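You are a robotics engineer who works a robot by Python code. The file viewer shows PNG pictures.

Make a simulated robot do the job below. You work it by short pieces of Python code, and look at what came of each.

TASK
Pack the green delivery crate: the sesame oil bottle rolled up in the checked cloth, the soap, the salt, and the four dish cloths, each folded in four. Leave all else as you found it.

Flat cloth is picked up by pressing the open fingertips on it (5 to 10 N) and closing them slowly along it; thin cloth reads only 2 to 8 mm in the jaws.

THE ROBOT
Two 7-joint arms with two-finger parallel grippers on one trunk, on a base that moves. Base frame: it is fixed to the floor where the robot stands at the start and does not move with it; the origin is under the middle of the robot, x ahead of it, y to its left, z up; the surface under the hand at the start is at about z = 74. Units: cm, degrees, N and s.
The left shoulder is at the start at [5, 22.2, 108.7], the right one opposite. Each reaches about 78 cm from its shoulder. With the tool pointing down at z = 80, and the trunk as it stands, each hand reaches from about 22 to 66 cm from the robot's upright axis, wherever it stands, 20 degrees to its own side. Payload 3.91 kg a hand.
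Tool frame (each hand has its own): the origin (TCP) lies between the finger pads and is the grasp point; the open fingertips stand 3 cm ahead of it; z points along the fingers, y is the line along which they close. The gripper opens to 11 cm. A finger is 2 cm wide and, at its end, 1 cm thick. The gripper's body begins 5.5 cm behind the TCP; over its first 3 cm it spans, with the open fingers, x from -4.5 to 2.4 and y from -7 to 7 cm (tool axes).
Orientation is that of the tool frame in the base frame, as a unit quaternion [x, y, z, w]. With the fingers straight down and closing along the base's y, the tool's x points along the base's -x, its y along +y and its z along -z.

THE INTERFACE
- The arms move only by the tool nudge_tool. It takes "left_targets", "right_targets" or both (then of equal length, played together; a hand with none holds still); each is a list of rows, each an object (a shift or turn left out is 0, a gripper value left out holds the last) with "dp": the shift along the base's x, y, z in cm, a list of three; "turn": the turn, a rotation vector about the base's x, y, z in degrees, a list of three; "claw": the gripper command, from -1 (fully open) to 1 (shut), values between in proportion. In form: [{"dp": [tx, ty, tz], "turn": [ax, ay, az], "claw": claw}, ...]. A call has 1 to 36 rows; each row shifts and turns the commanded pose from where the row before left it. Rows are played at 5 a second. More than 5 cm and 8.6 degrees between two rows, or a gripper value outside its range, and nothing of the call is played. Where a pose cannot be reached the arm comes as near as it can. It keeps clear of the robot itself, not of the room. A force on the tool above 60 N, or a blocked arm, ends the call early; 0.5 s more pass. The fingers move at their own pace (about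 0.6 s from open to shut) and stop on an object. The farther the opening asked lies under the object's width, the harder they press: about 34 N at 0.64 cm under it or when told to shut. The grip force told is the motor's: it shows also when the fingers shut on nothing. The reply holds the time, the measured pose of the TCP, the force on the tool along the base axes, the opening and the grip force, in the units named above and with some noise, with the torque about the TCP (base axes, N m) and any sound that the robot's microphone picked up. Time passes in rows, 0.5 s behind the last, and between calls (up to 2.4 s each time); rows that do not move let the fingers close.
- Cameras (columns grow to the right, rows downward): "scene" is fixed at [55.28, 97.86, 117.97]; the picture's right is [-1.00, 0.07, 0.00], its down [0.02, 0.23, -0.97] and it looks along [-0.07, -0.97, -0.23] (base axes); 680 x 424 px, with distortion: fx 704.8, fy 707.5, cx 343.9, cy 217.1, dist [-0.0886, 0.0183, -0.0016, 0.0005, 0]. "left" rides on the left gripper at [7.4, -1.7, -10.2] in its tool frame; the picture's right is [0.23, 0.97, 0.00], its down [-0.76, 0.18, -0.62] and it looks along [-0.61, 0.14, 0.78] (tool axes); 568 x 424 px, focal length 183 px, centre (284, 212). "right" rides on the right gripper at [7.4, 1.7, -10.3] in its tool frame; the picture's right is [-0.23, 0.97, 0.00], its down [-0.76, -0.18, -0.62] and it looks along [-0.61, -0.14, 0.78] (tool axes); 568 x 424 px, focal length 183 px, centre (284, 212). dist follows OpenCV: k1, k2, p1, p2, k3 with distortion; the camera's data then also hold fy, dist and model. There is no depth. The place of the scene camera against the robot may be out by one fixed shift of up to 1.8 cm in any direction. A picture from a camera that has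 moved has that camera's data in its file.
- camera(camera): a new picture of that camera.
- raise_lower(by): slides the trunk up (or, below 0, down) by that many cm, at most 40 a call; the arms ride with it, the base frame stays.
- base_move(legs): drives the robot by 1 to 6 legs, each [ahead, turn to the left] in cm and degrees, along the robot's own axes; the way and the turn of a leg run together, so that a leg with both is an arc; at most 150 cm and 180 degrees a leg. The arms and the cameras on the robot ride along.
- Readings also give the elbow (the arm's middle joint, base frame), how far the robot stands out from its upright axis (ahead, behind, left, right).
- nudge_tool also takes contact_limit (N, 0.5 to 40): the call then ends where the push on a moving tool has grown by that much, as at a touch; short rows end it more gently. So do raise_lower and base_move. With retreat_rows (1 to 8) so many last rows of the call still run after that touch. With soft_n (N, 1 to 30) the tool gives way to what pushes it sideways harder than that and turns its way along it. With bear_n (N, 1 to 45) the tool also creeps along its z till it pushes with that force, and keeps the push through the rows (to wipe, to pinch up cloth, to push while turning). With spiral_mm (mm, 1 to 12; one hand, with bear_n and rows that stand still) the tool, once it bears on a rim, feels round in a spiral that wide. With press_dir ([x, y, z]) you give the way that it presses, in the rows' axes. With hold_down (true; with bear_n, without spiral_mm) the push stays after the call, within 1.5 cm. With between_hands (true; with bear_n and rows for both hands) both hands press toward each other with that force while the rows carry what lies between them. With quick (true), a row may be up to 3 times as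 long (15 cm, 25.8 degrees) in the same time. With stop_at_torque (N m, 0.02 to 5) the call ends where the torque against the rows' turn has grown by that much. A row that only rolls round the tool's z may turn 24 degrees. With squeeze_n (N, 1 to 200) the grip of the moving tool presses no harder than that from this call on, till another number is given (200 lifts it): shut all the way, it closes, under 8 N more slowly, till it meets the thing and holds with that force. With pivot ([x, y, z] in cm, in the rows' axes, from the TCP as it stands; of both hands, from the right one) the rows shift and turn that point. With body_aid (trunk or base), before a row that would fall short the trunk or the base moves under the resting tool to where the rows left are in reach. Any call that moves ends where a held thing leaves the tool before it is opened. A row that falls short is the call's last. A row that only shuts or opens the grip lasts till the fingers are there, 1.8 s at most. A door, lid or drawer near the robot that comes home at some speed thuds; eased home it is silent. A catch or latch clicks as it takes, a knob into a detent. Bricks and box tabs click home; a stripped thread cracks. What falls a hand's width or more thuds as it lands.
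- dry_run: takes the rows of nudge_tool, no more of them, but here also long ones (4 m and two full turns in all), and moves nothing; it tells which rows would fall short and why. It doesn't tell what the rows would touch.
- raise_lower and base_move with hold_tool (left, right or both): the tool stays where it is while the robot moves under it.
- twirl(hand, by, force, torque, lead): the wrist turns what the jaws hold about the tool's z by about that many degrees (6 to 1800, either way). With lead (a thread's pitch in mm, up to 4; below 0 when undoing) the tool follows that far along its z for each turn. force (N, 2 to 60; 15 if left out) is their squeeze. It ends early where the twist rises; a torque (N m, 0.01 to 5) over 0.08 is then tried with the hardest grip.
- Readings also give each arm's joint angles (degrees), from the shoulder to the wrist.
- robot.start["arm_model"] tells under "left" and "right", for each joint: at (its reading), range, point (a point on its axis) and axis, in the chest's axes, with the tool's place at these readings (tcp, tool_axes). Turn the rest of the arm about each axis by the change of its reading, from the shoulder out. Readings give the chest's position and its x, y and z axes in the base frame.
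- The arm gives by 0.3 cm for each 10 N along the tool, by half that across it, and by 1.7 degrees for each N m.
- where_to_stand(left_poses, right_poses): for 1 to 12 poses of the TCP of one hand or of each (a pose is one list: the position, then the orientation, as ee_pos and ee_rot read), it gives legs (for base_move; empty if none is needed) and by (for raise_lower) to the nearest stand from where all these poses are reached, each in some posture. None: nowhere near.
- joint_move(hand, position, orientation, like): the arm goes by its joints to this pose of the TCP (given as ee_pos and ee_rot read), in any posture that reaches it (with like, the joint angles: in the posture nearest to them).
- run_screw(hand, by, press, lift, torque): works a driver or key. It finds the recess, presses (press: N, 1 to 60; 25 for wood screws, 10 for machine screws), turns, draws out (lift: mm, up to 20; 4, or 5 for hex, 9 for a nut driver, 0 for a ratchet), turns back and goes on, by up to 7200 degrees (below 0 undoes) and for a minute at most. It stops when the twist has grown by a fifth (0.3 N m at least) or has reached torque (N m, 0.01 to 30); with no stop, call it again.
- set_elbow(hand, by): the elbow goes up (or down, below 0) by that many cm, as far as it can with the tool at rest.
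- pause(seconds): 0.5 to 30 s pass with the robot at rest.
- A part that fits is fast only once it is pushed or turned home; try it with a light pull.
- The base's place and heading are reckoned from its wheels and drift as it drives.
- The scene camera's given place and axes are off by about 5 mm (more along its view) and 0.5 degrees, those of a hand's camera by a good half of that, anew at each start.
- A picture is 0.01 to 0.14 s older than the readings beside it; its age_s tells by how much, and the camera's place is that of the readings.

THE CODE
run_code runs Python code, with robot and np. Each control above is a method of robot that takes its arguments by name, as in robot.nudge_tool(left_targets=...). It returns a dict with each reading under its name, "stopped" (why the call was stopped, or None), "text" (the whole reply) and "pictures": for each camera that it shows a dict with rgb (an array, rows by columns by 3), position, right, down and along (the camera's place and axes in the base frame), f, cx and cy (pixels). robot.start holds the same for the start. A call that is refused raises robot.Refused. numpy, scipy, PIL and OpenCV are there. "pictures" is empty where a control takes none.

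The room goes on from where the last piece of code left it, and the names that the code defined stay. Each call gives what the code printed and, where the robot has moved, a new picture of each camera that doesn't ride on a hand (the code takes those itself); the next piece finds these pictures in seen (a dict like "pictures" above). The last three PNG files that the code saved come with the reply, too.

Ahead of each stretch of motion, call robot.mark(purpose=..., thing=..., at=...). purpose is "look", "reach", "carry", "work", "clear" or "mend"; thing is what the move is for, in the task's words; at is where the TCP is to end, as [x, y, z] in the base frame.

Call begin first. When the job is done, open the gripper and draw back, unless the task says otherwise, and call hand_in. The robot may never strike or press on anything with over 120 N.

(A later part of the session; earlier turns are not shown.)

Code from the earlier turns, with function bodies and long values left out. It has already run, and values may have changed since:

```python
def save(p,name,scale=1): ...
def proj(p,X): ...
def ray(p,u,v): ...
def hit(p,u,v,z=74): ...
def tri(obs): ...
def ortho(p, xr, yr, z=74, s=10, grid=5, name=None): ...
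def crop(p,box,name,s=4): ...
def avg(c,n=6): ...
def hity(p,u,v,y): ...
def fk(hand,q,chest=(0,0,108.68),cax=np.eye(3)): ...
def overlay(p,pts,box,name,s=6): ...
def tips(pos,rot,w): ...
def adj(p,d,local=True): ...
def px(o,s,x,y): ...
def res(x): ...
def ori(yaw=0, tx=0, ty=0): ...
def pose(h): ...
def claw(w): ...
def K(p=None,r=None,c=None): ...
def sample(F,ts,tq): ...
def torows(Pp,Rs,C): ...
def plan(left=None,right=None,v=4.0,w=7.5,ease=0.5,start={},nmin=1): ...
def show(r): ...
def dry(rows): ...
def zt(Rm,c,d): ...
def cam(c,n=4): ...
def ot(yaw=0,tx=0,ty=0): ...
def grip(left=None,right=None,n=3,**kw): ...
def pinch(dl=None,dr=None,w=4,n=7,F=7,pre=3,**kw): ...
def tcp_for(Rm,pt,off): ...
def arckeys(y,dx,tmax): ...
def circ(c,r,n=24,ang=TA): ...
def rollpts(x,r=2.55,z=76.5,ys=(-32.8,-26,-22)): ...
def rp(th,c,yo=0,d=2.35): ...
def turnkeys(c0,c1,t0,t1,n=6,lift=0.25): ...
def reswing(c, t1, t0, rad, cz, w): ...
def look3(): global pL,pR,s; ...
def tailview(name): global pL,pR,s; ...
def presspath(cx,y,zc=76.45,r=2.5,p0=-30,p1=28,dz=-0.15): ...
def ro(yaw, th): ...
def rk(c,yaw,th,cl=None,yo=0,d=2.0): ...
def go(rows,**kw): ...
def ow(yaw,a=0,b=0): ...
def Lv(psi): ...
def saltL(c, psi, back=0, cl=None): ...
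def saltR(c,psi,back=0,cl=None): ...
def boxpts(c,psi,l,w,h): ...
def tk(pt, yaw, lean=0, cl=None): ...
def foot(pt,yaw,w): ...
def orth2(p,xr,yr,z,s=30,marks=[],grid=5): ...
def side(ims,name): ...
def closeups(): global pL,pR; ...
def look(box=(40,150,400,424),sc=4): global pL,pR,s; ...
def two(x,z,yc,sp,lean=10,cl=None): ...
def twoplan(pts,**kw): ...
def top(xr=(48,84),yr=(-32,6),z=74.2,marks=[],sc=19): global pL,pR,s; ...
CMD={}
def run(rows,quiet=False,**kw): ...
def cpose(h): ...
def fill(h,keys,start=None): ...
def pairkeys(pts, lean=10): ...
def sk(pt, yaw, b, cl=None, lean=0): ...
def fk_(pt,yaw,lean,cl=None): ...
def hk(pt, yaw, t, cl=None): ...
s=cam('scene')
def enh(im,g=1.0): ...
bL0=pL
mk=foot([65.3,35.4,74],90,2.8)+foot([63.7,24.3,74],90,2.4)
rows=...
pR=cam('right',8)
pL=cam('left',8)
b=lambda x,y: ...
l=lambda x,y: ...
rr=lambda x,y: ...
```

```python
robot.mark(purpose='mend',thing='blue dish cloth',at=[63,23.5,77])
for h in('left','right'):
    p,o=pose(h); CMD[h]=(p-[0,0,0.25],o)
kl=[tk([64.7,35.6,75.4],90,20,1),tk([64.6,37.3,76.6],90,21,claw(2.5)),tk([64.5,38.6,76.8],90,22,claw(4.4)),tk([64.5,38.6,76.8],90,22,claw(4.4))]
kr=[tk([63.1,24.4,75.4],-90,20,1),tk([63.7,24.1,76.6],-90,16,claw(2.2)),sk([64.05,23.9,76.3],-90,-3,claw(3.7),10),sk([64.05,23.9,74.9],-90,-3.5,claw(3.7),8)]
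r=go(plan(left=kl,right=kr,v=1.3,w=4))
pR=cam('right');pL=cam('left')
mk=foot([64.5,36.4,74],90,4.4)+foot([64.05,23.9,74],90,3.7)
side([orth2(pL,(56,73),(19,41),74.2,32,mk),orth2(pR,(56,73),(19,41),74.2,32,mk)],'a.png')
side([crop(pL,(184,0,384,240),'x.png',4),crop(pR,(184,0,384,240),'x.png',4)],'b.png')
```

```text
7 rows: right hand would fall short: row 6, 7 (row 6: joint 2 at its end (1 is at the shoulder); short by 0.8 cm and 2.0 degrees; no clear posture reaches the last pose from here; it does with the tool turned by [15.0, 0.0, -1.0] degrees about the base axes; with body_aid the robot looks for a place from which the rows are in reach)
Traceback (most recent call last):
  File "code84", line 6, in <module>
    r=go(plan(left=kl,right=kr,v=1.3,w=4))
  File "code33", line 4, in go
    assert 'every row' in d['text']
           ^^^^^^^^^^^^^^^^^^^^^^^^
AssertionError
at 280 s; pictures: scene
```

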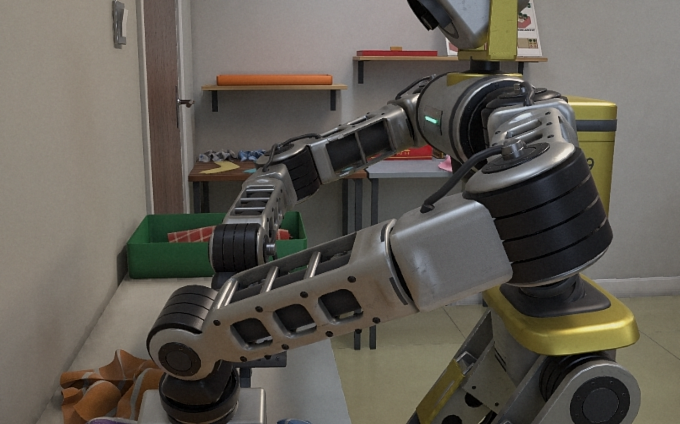

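```python
for ln,b_ in[(10,-3),(11.5,-3),(13,-3)]:
    kr=[tk([63.1,24.4,75.4],-90,20,1),tk([63.7,24.1,76.6],-90,17,claw(2.2)),sk([64.05,23.9,76.3],-90,b_,claw(3.7),ln),sk([64.05,23.9,74.2],-90,b_,claw(3.7),ln)]
    print(ln); dry(plan(right=kr,v=1.3,w=4))
for j in robot.start['arm_model']['right']['joints'] if isinstance(robot.start['arm_model']['right'],dict) and 'joints' in robot.start['arm_model']['right'] else []: print(j['range'])
```

```text
10
7 rows: right hand would fall short: row 5, 7 (row 5: joint 2 at its end (1 is at the shoulder); short by 0.4 cm and 2.0 degrees; no clear posture reaches the last pose from here; it does with the base 10.0 cm ahead and 0.0 to the left; it does with the tool turned by [15.0, 0.0, -1.0] degrees about the base axes; with body_aid the robot looks for a place from which the rows are in reach)
11.5
7 rows: right hand would fall short: row 5, 7 (row 5: joint 2 at its end (1 is at the shoulder); short by 0.4 cm and 1.0 degrees; the last pose is in reach with the trunk moved by -10.0 cm; with body_aid the robot looks for a place from which the rows are in reach)
13
7 rows: right hand would fall short: row 6 (row 6: joint 2 at its end (1 is at the shoulder); short by 0.7 cm and 0.0 degrees; the last pose is in reach with the trunk moved by -5.0 cm; with body_aid the robot looks for a place from which the rows are in reach)
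at 280 s; pictures: scene
```

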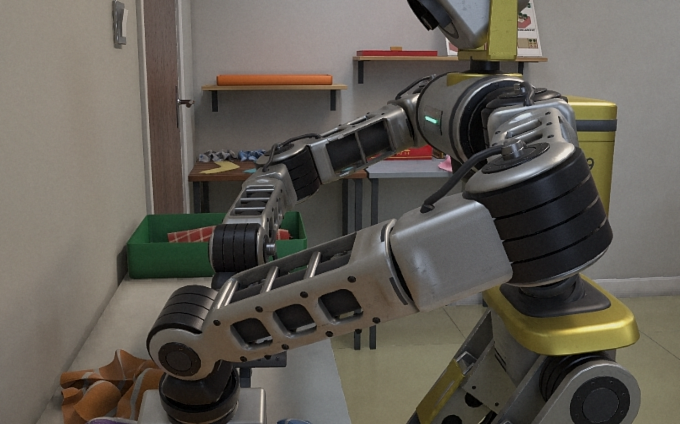

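```python
kl=[tk([64.7,35.6,75.4],90,20,1),tk([64.6,36.6,76.4],90,20,claw(2.5)),tk([64.5,37.2,76.6],90,20,claw(4.4)),tk([64.5,37.2,76.6],90,20,claw(4.4))]
kr=[tk([63.1,24.4,75.4],-90,20,1),tk([63.7,24.1,76.5],-90,18,claw(2.2)),sk([64.05,23.95,76.3],-90,-3,claw(3.7),16),sk([64.05,23.95,75.0],-90,-3,claw(3.7),15.5)]
r=go(plan(left=kl,right=kr,v=1.3,w=4))
pR=cam('right');pL=cam('left')
mk=foot([64.5,36.4,74],90,4.4)+foot([64.05,23.95,74],90,3.7)
side([orth2(pL,(56,73),(19,41),74.2,32,mk),orth2(pR,(56,73),(19,41),74.2,32,mk)],'a.png')
side([crop(pL,(184,0,384,240),'x.png',4),crop(pR,(184,0,384,240),'x.png',4)],'b.png')
```

```text
6 rows: every row is in reach
t 281.2 stopped=None
 l p[64.33, 38.26, 79.59] z[-0.01 -0.34 -0.94] x[-0.01 -0.94  0.34] F[0.9, -1.5, -1.3] w4.39 g0 q[81, 79, -101, 97, -73, 66, -80] el[38.1, 51.3, 107.2]
 r p[64.15, 23.14, 77.81] z[-0.06  0.26 -0.96] x[-0.    0.97  0.26] F[0.1, -0.9, 0.8] w3.67 g0 q[72, -22, -93, 52, -98, 69, -17] el[56.5, -9.0, 100.3]
 base [26.02, 0.07, 0.2] chest [25.9, 0.18, 108.77] 
 left joints allow a turn about the tool's z of: [90.0, -250.0] | right joints allow a turn about the tool's z of: [190.0, -150.0]
at 281 s; pictures: scene, a.png, x.png, b.png
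```

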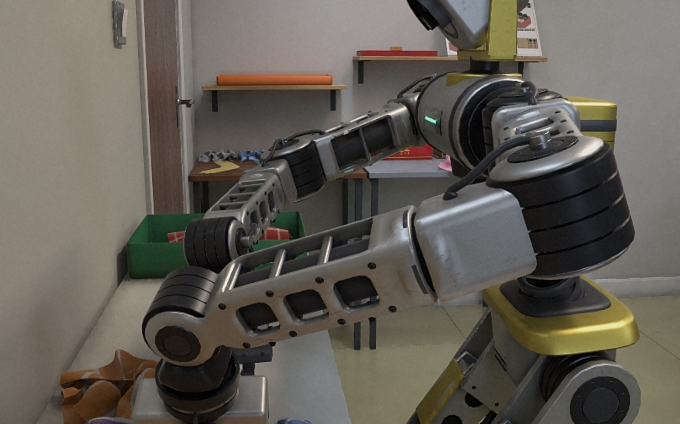

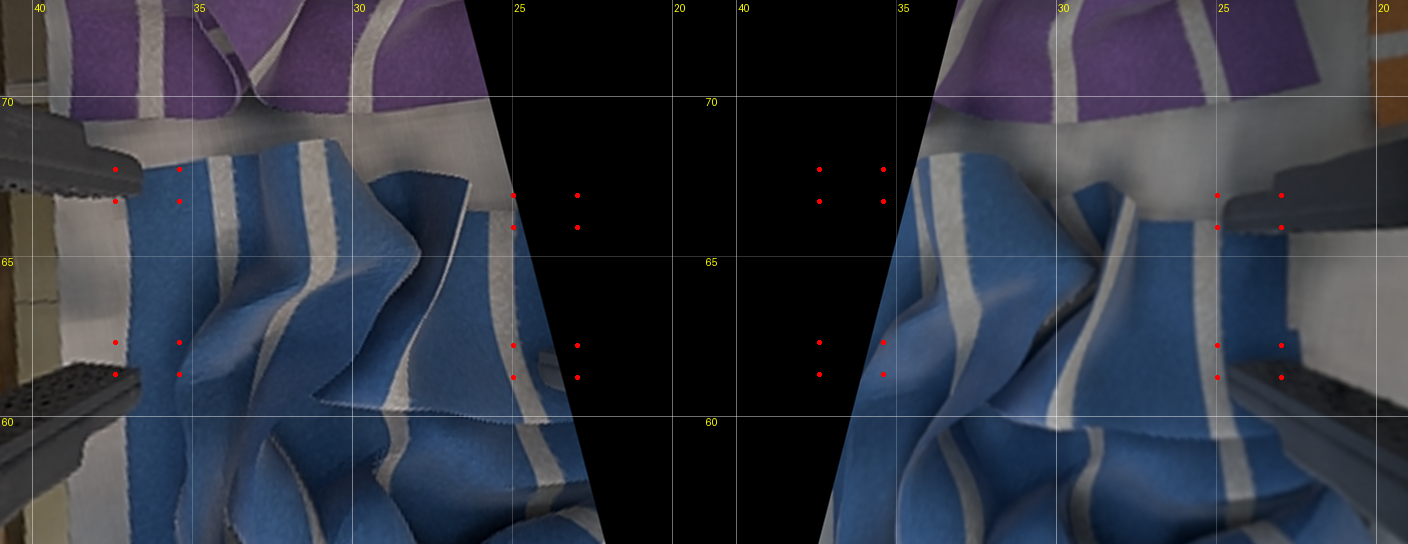

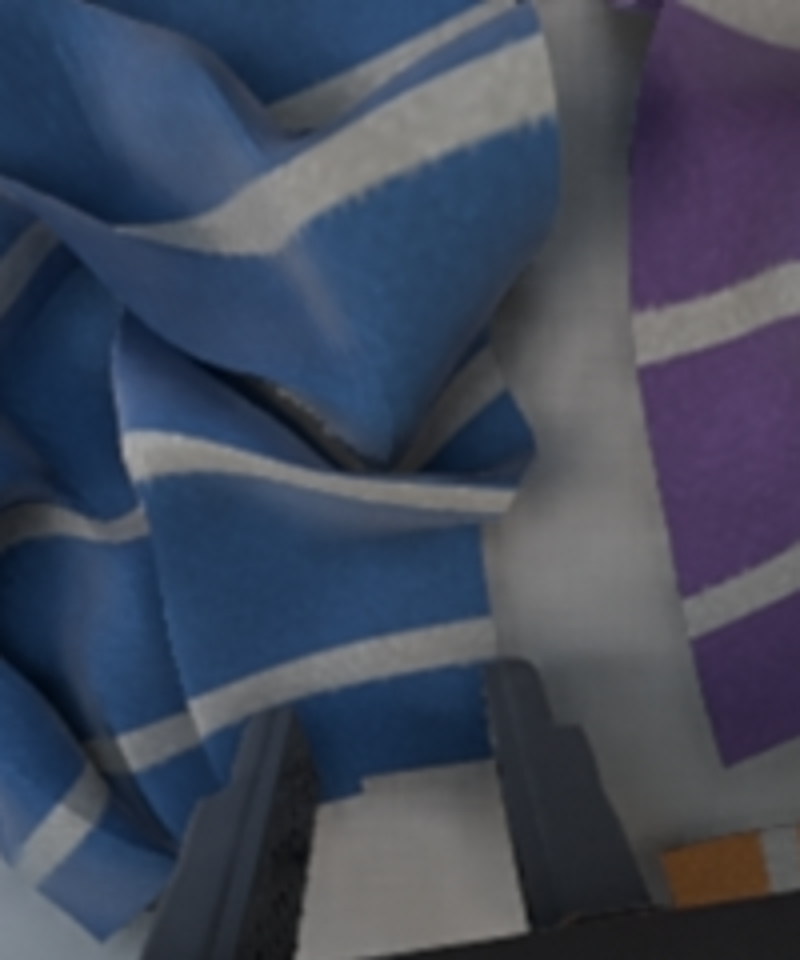

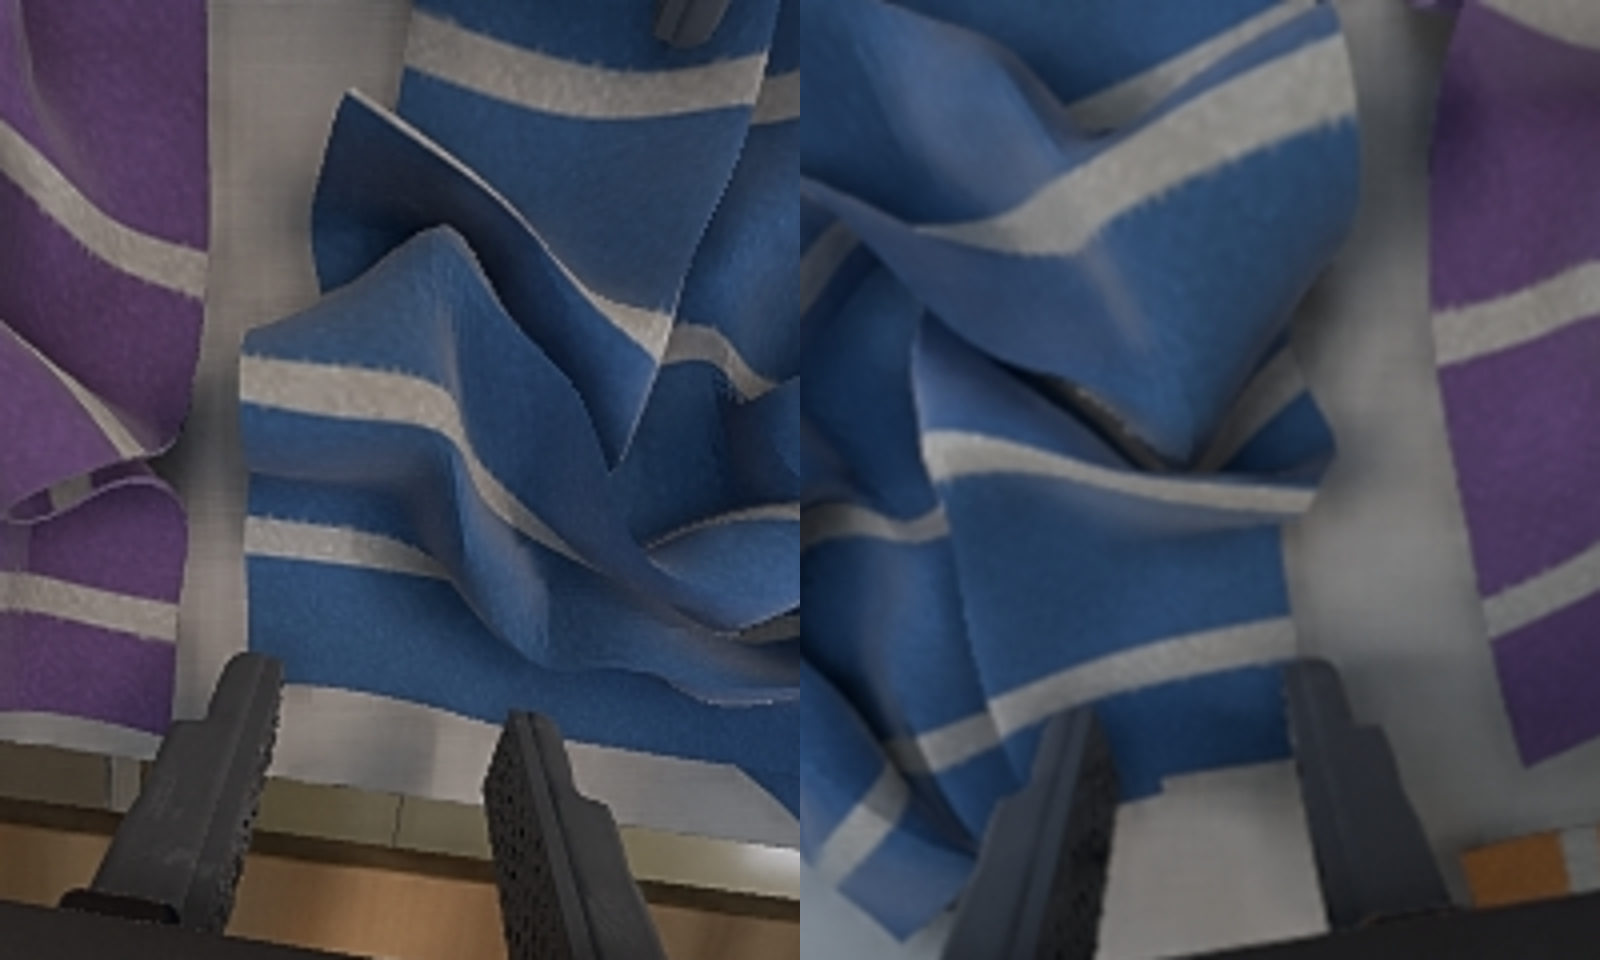

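```python
r=run(plan(right=[sk([63.55,23.65,74.7],-90,-3,claw(3.7),15.5)],v=1),quiet=True)
robot.mark(purpose='work',thing='blue dish cloth',at=[63,23,77])
r=pinch(dr=[-0.6,0,0],w=3.7,n=8,F=9,pre=3)
pR=cam('right');pL=cam('left')
side([crop(pL,(184,0,384,240),'x.png',4),crop(pR,(184,0,384,240),'x.png',4)],'b.png')
```

```text
t 286.1 stopped=None
 l p[64.29, 38.22, 79.6] z[-0.01 -0.34 -0.94] x[-0.01 -0.94  0.34] F[0.8, -1.1, -1.2] w4.39 g0 q[81, 79, -101, 97, -73, 66, -80] el[38.1, 51.3, 107.2]
 r p[62.98, 23.04, 77.46] z[-0.06  0.27 -0.96] x[0.   0.96 0.27] F[-0.8, -1.3, 8.9] w0.22 g34 q[71, -20, -94, 56, -99, 68, -14] el[56.7, -9.7, 99.9]
 base [26.02, 0.07, 0.2] chest [25.84, 0.14, 108.77] 
 right joints allow a turn about the tool's z of: [190.0, -160.0]
at 286 s; pictures: scene, x.png, b.png
```

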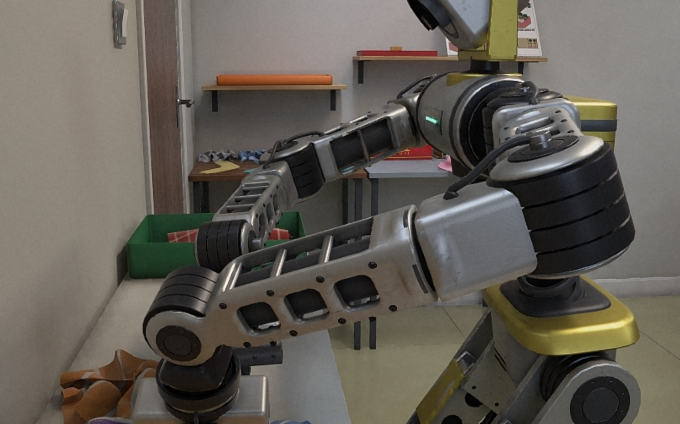

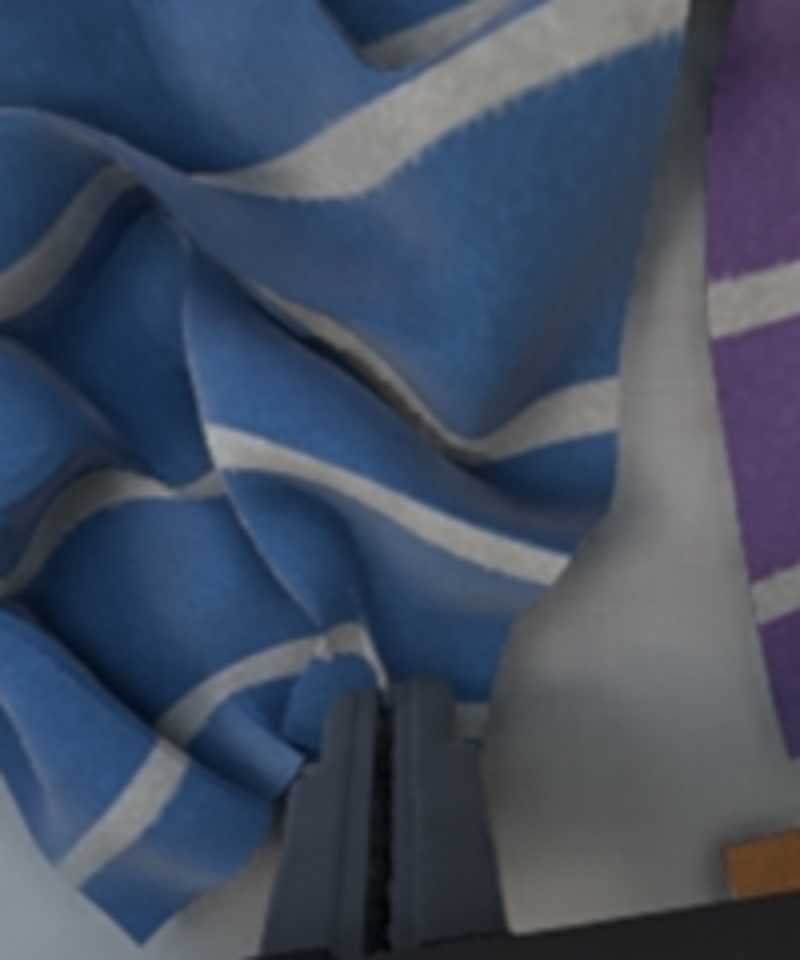

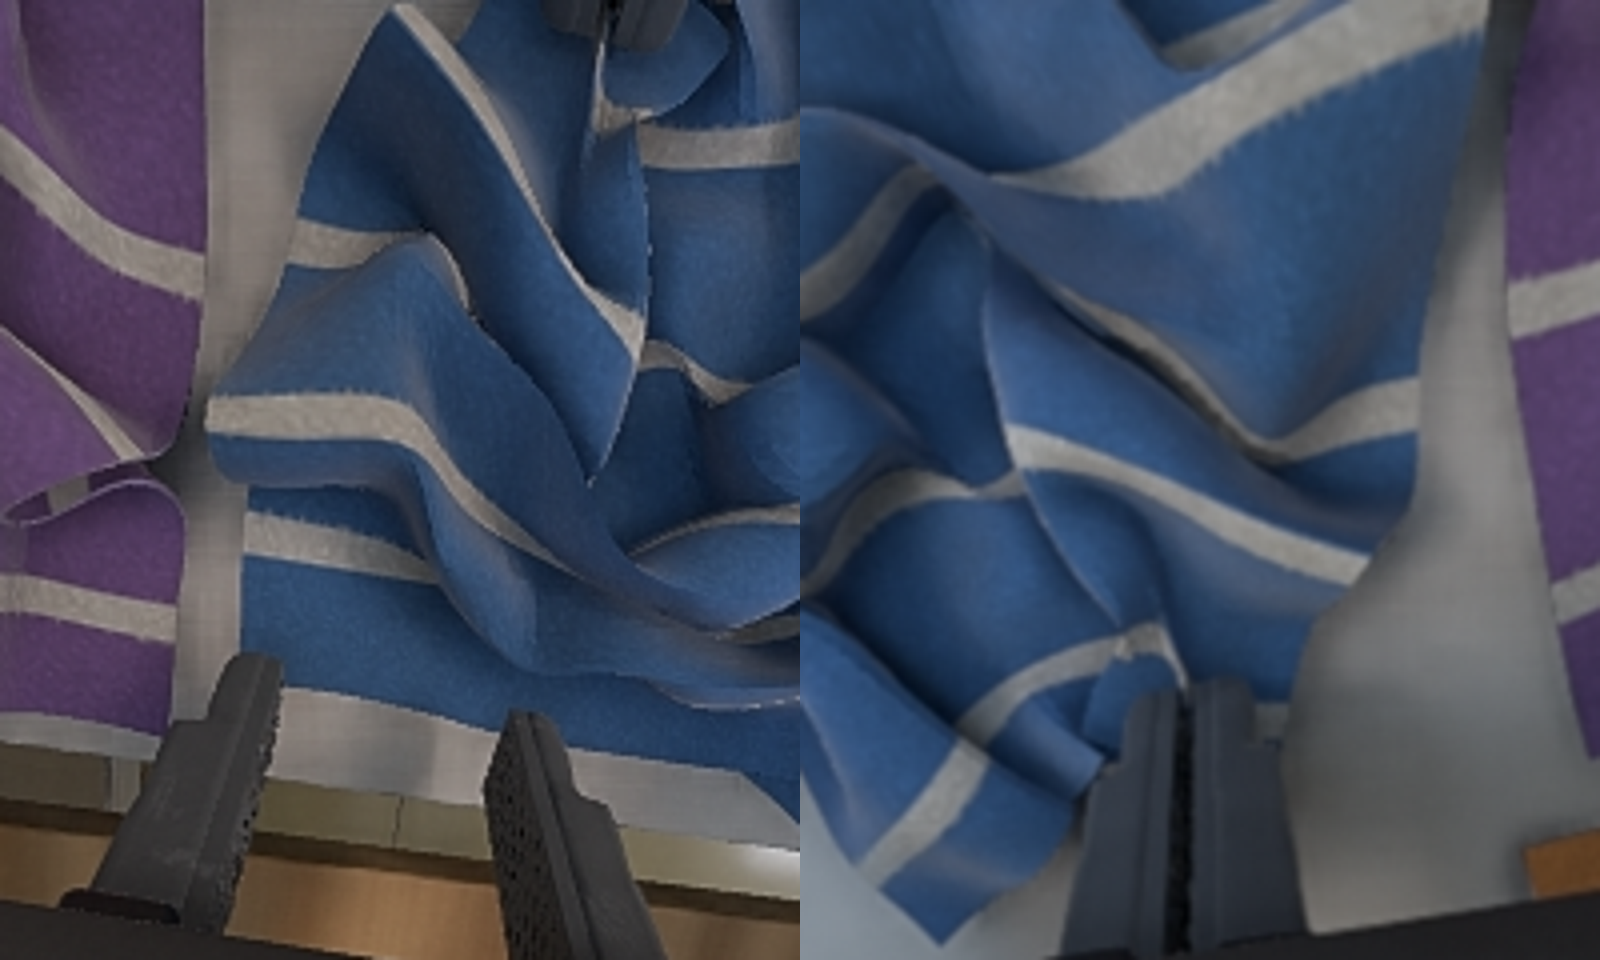

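```python
p,o=pose('right'); CMD['right']=(p-[0,0,0.25],o)
robot.mark(purpose='reach',thing='blue dish cloth',at=[65,36.8,77.3])
kr=[sk([63.1,22.8,76],-90,-1.5,1,17),tk([63.5,20.7,77.3],-90,17)]
kl=[tk([64.9,36.7,76],90,13,claw(3.9)),tk([65.05,36.45,74.6],90,7,claw(3.9))]
r=go(plan(left=kl,right=kr,v=1.3,w=4))
pR=cam('right');pL=cam('left')
mk=foot([65.05,36.45,74],90,3.9)
side([orth2(pL,(56,73),(19,41),74.2,32,mk),orth2(pR,(56,73),(19,41),74.2,32,mk)],'a.png')
side([crop(pL,(184,0,384,240),'x.png',4),crop(pR,(184,0,384,240),'x.png',4)],'b.png')
```

```text
5 rows: every row is in reach
t 287.6 stopped=None
 l p[65.04, 36.84, 77.69] z[ 0.   -0.12 -0.99] x[ 0.   -0.99  0.12] F[0.9, -0.9, -1.0] w4.00 g0 q[81, 74, -103, 102, -90, 66, -63] el[40.5, 50.6, 106.8]
 r p[63.61, 19.72, 80.32] z[ 0.01  0.29 -0.96] x[-0.    0.96  0.29] F[1.4, 0.3, -0.4] w0.22 g34 q[76, -11, -94, 72, -102, 68, -6] el[58.8, -14.1, 101.5]
 base [26.02, 0.07, 0.2] chest [25.9, 0.18, 108.77] 
 left joints allow a turn about the tool's z of: [110.0, -230.0] | right joints allow a turn about the tool's z of: [190.0, -160.0]
at 288 s; pictures: scene, a.png, x.png, b.png
```

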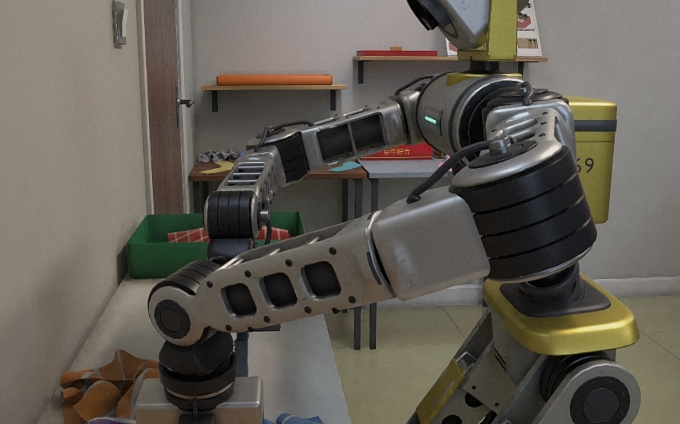

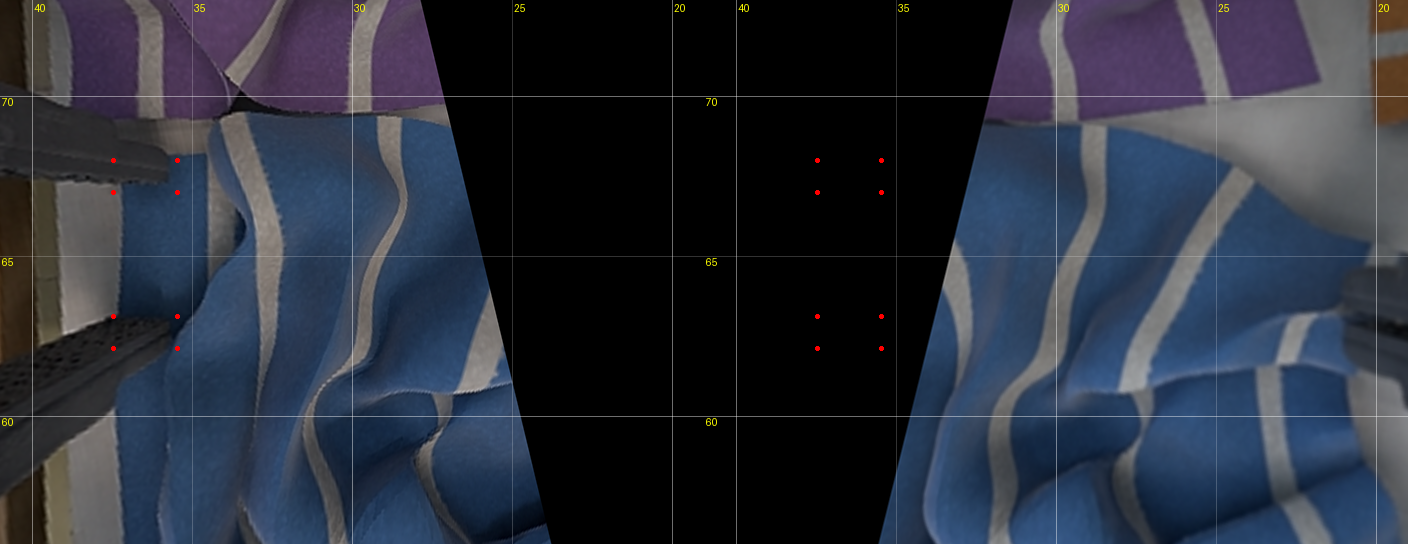

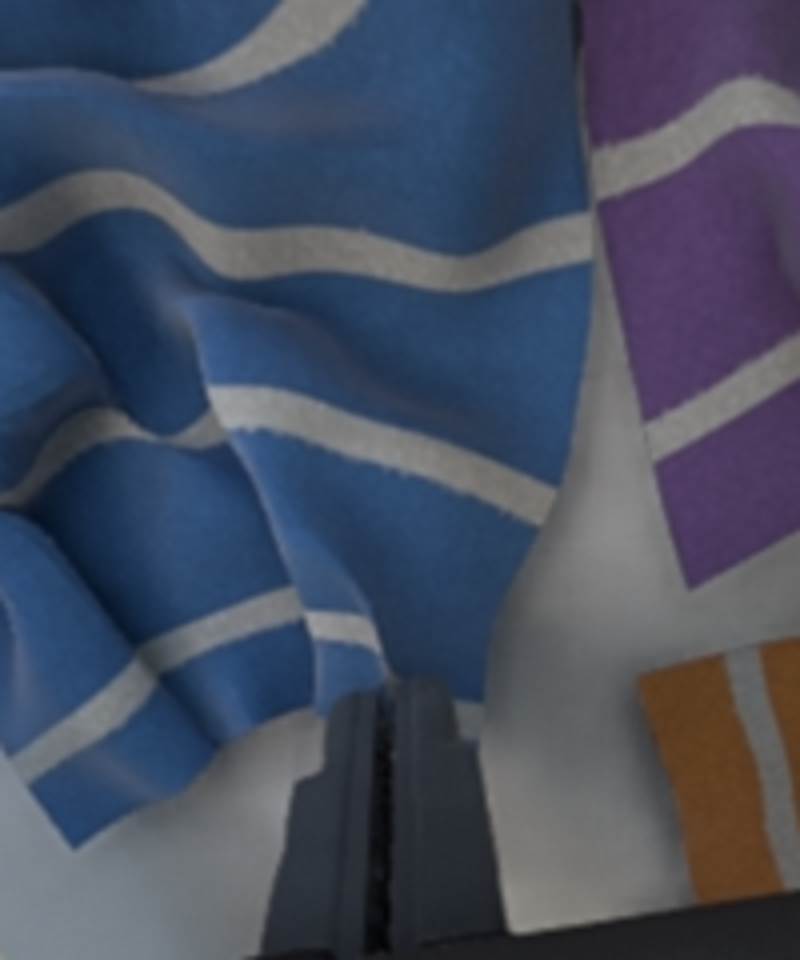

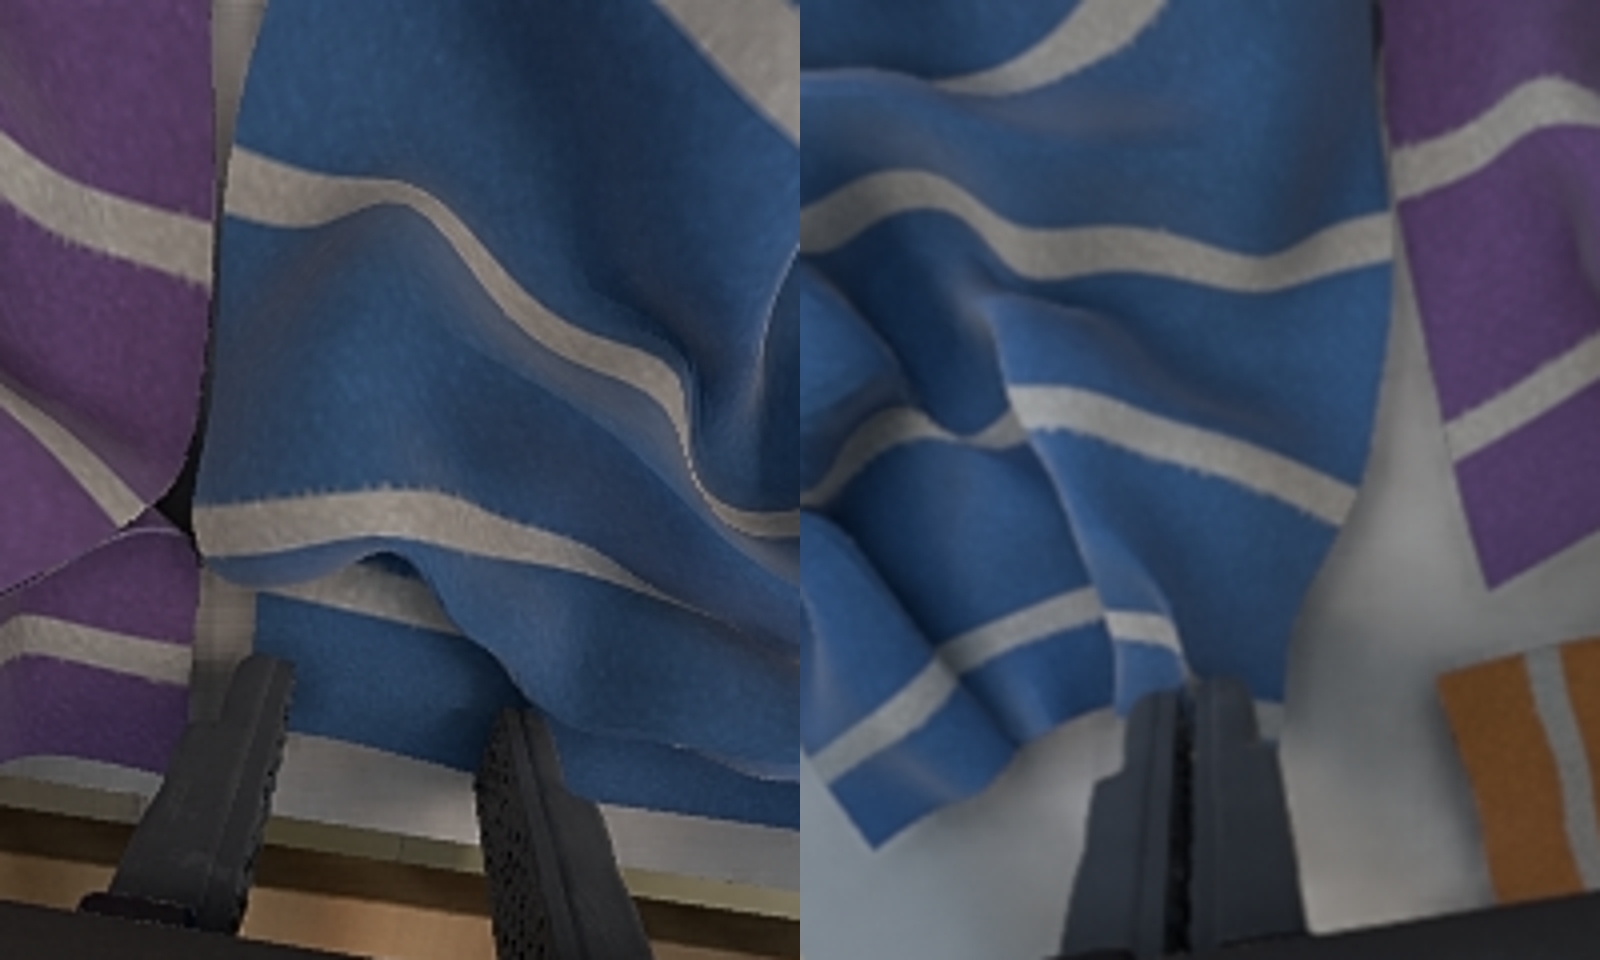

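```python
robot.mark(purpose='work',thing='blue dish cloth',at=[65,36.8,77.2])
r=pinch(dl=[0,0.1,0],w=3.9,n=8,F=9,pre=3)
pR=cam('right');pL=cam('left')
side([crop(pL,(184,0,384,240),'x.png',4),crop(pR,(184,0,384,240),'x.png',4)],'b.png')
```

```text
t 290.3 stopped=None
 l p[65.1, 36.73, 77.25] z[ 0.   -0.12 -0.99] x[ 0.01 -0.99  0.12] F[-0.4, -1.6, 10.0] w0.25 g34 q[80, 74, -103, 101, -90, 66, -63] el[40.7, 50.5, 106.6]
 r p[63.55, 19.7, 80.33] z[ 0.01  0.29 -0.96] x[-0.    0.96  0.29] F[0.9, -0.1, -0.8] w0.22 g34 q[76, -11, -94, 72, -102, 68, -6] el[58.8, -14.1, 101.4]
 base [26.02, 0.07, 0.2] chest [25.84, 0.12, 108.77] 
 left joints allow a turn about the tool's z of: [110.0, -230.0]
at 290 s; pictures: scene, x.png, b.png
```

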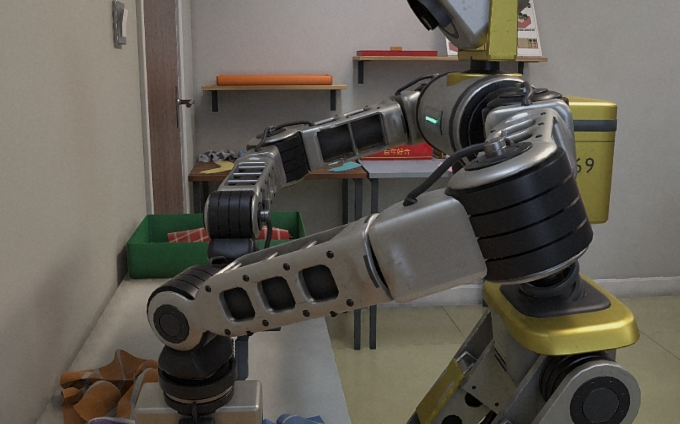

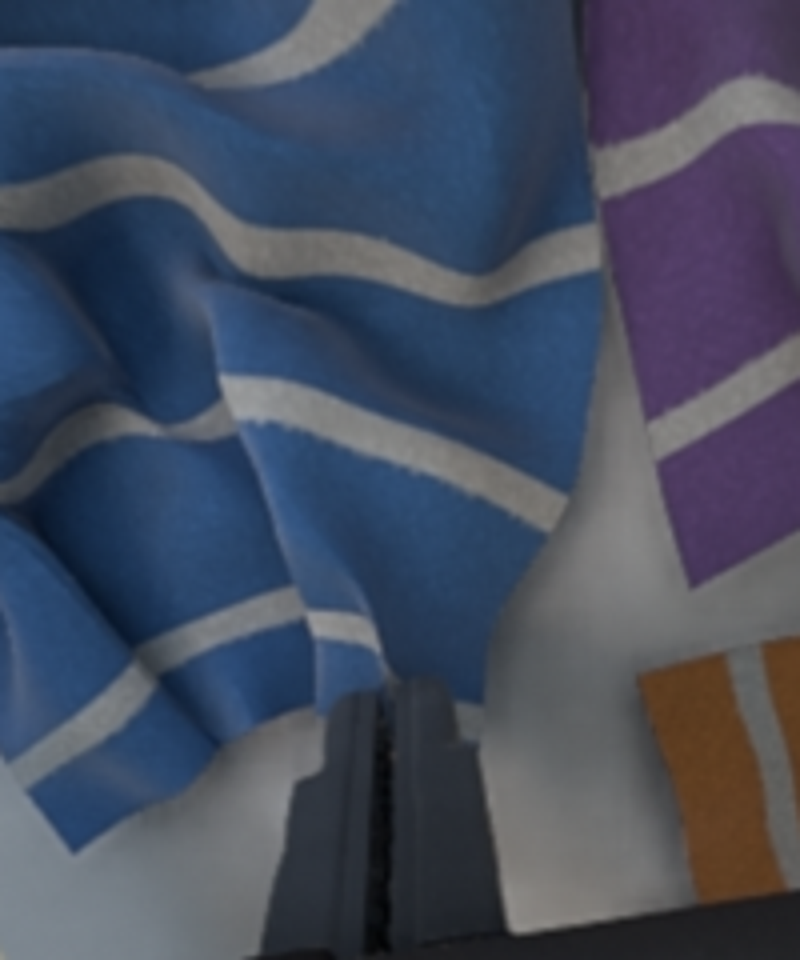

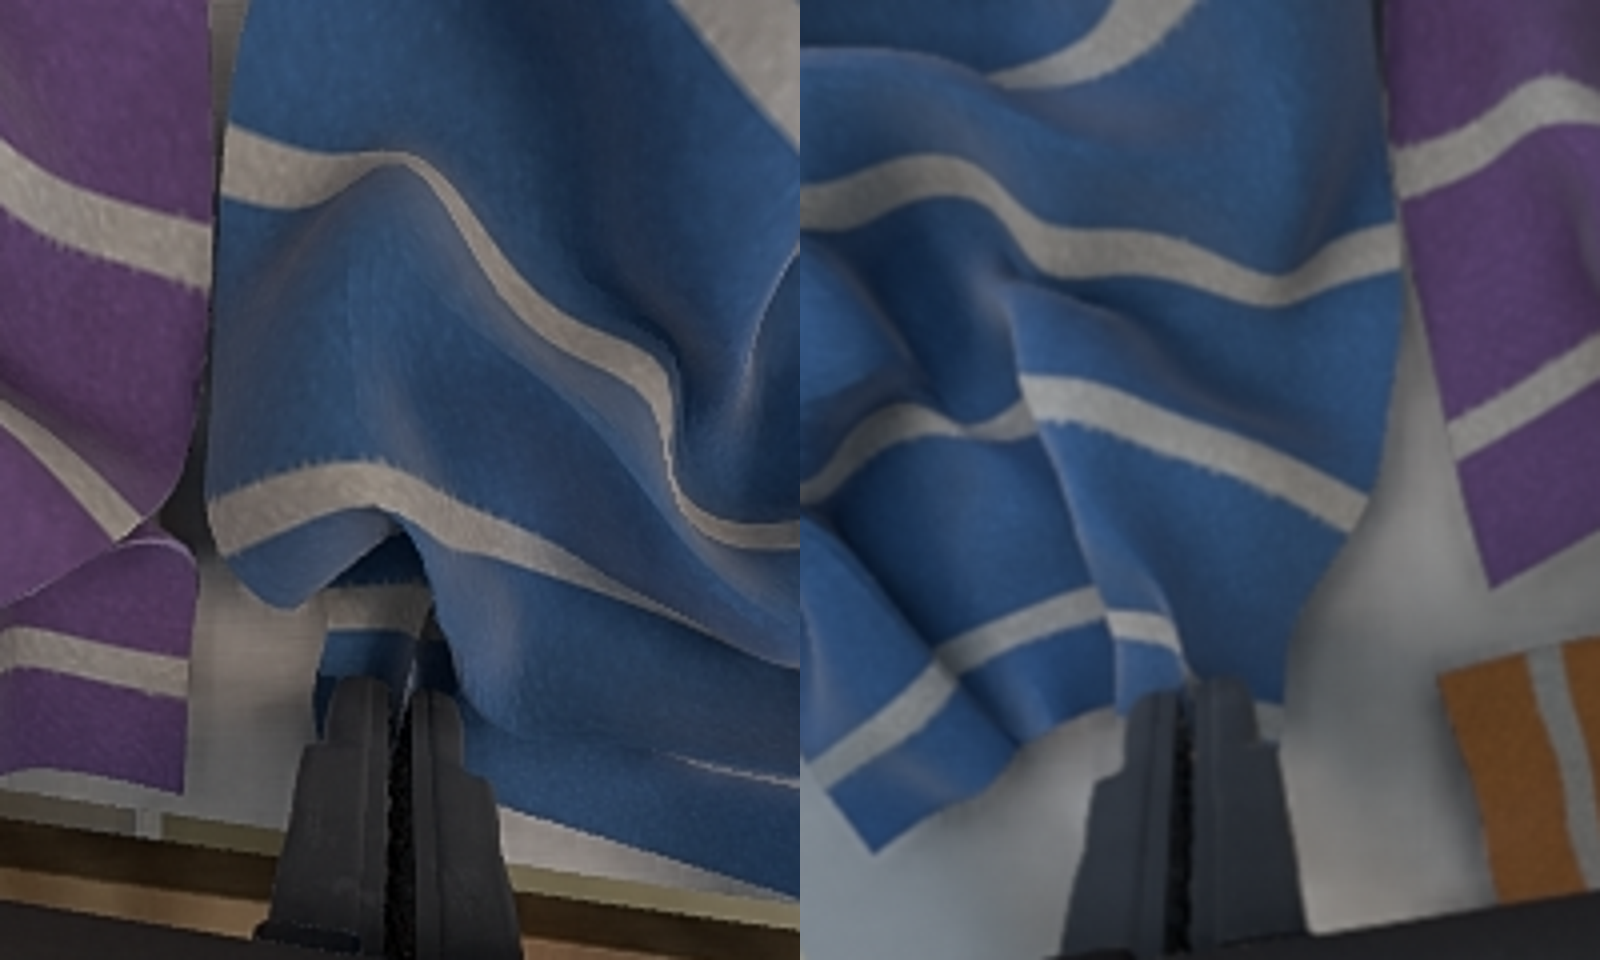

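```python
p,o=pose('left'); CMD['left']=(p-[0,0,0.25],o)
robot.mark(purpose='carry',thing='blue dish cloth',at=[78,-13,100])
kl=[tk([64.6,36.2,78],90,8)];kr=[tk([63.8,19.2,79.5],-90,15)]
for q in [(63.3,86,24.5,19),(62.3,95,17,20.4),(63,100,4,20.8),(69,100,-9,21),(78,98,-13,21)]:
    a,b_=two(*q); kl.append(a);kr.append(b_)
r=go(plan(left=kl,right=kr,v=[2,3,3.5,3.5,3.5,2.5]))
look(box=(60,60,360,380),sc=3)
```

```text
22 rows: every row is in reach
t 295.3 stopped=None
 l p[77.52, -1.86, 100.98] z[ 0.   -0.17 -0.98] x[ 0.04 -0.98  0.17] F[-0.5, -1.5, -1.0] w0.25 g34 q[102, 6, -88, 62, -75, 90, -32] el[59.9, 23.9, 115.1]
 r p[78.47, -23.95, 101.09] z[-0.01  0.17 -0.99] x[-0.03  0.99  0.17] F[0.6, -0.3, -1.2] w0.22 g34 q[92, 41, -71, 74, -86, 105, -57] el[54.7, -40.1, 110.2]
 base [26.02, 0.07, 0.2] chest [25.89, 0.18, 108.67] 
 left joints allow a turn about the tool's z of: [140.0, -210.0] | right joints allow a turn about the tool's z of: [230.0, -110.0]
at 299 s; pictures: scene, a.png, b.png, c.png
```

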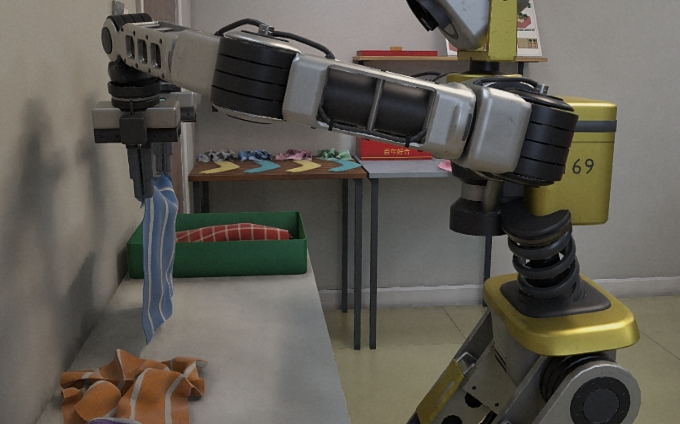

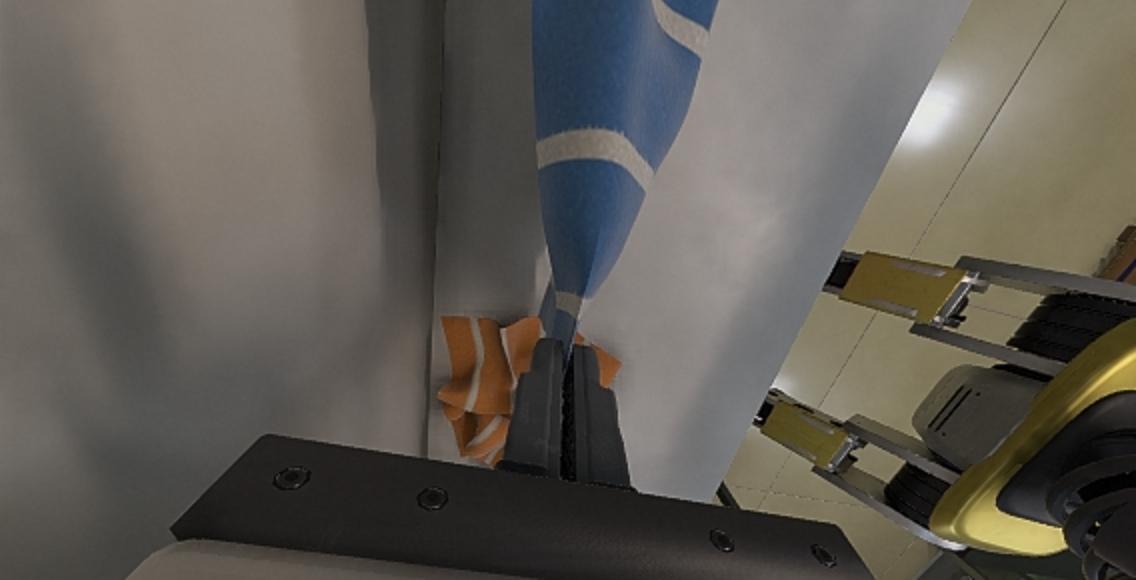

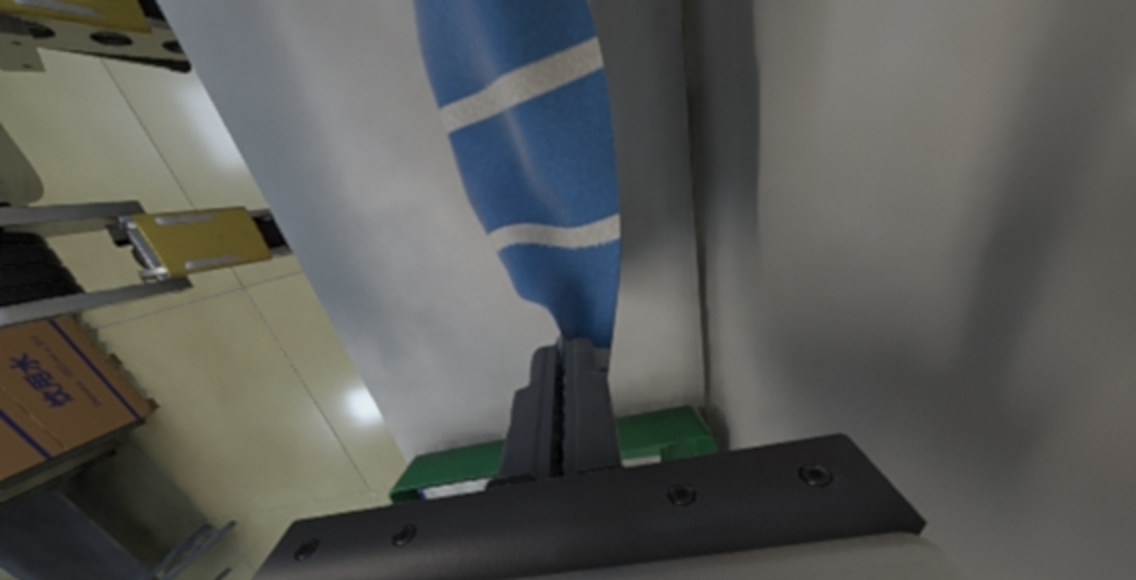

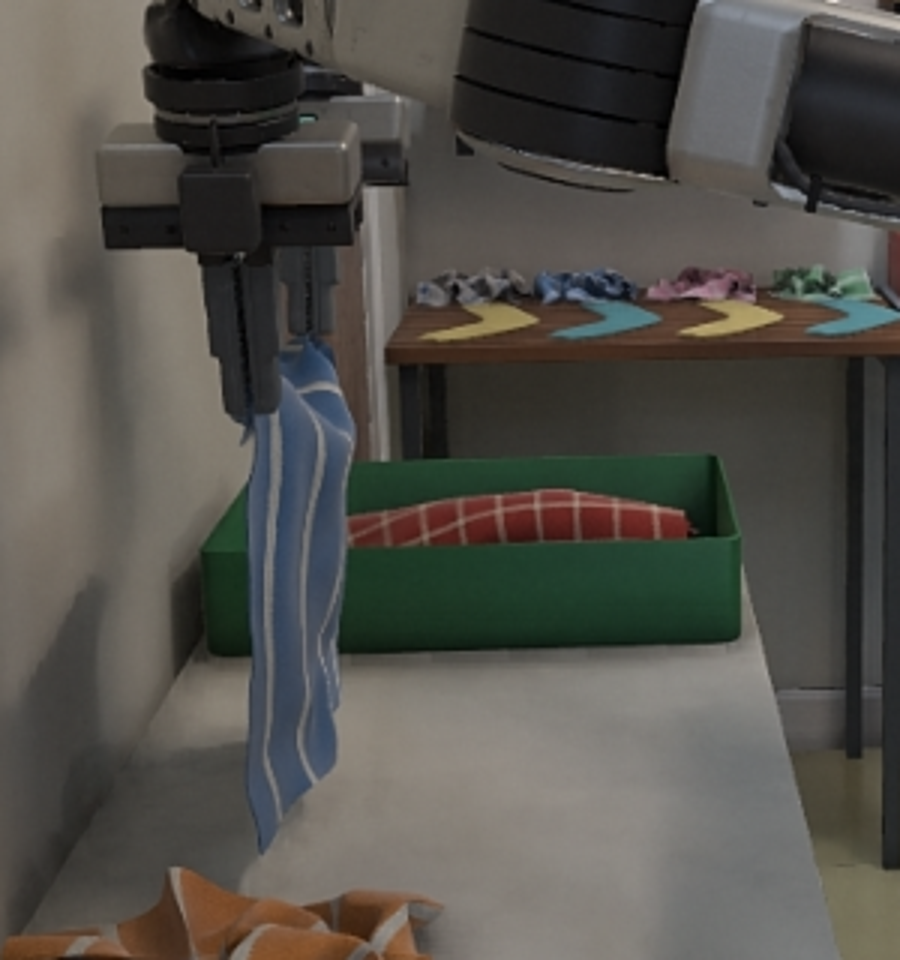

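```python
print(np.round(hity(s,147.3,344.3,-1),1))
robot.mark(purpose='work',thing='blue dish cloth',at=[55.5,-13,81.5])
rows=twoplan([(77.6,96.6,-13,21.2),(75.6,94.2,-13.1,21.4),(71.6,90.8,-13.25,21.5),(66.3,86.6,-13.45,21.5),(61.5,83,-13.65,21.5),(58,80.2,-13.8,21.5),(55.5,78,-13.9,21.5)],v=2.2)
r=go(rows)
top(xr=(48,84),yr=(-32,6))
```

```text
[77.9 -1.  76. ]
15 rows: every row is in reach
t 303.0 stopped=None
 l p[54.97, -2.65, 81.14] z[ 0.   -0.17 -0.98] x[ 0.04 -0.98  0.17] F[0.2, -1.6, -1.5] w0.25 g33 q[88, 14, -106, 118, -103, 66, 18] el[60.0, 28.1, 107.1]
 r p[55.93, -25.07, 81.17] z[-0.01  0.18 -0.98] x[-0.04  0.98  0.18] F[1.7, 0.2, -1.3] w0.22 g34 q[61, 78, -80, 132, -101, 72, -39] el[38.4, -50.7, 105.3]
 base [26.02, 0.07, 0.2] chest [25.9, 0.18, 109.01] 
 left joints allow a turn about the tool's z of: [190.0, -160.0] | right joints allow a turn about the tool's z of: [210.0, -130.0]
at 303 s; pictures: scene, a.png, c.png
```

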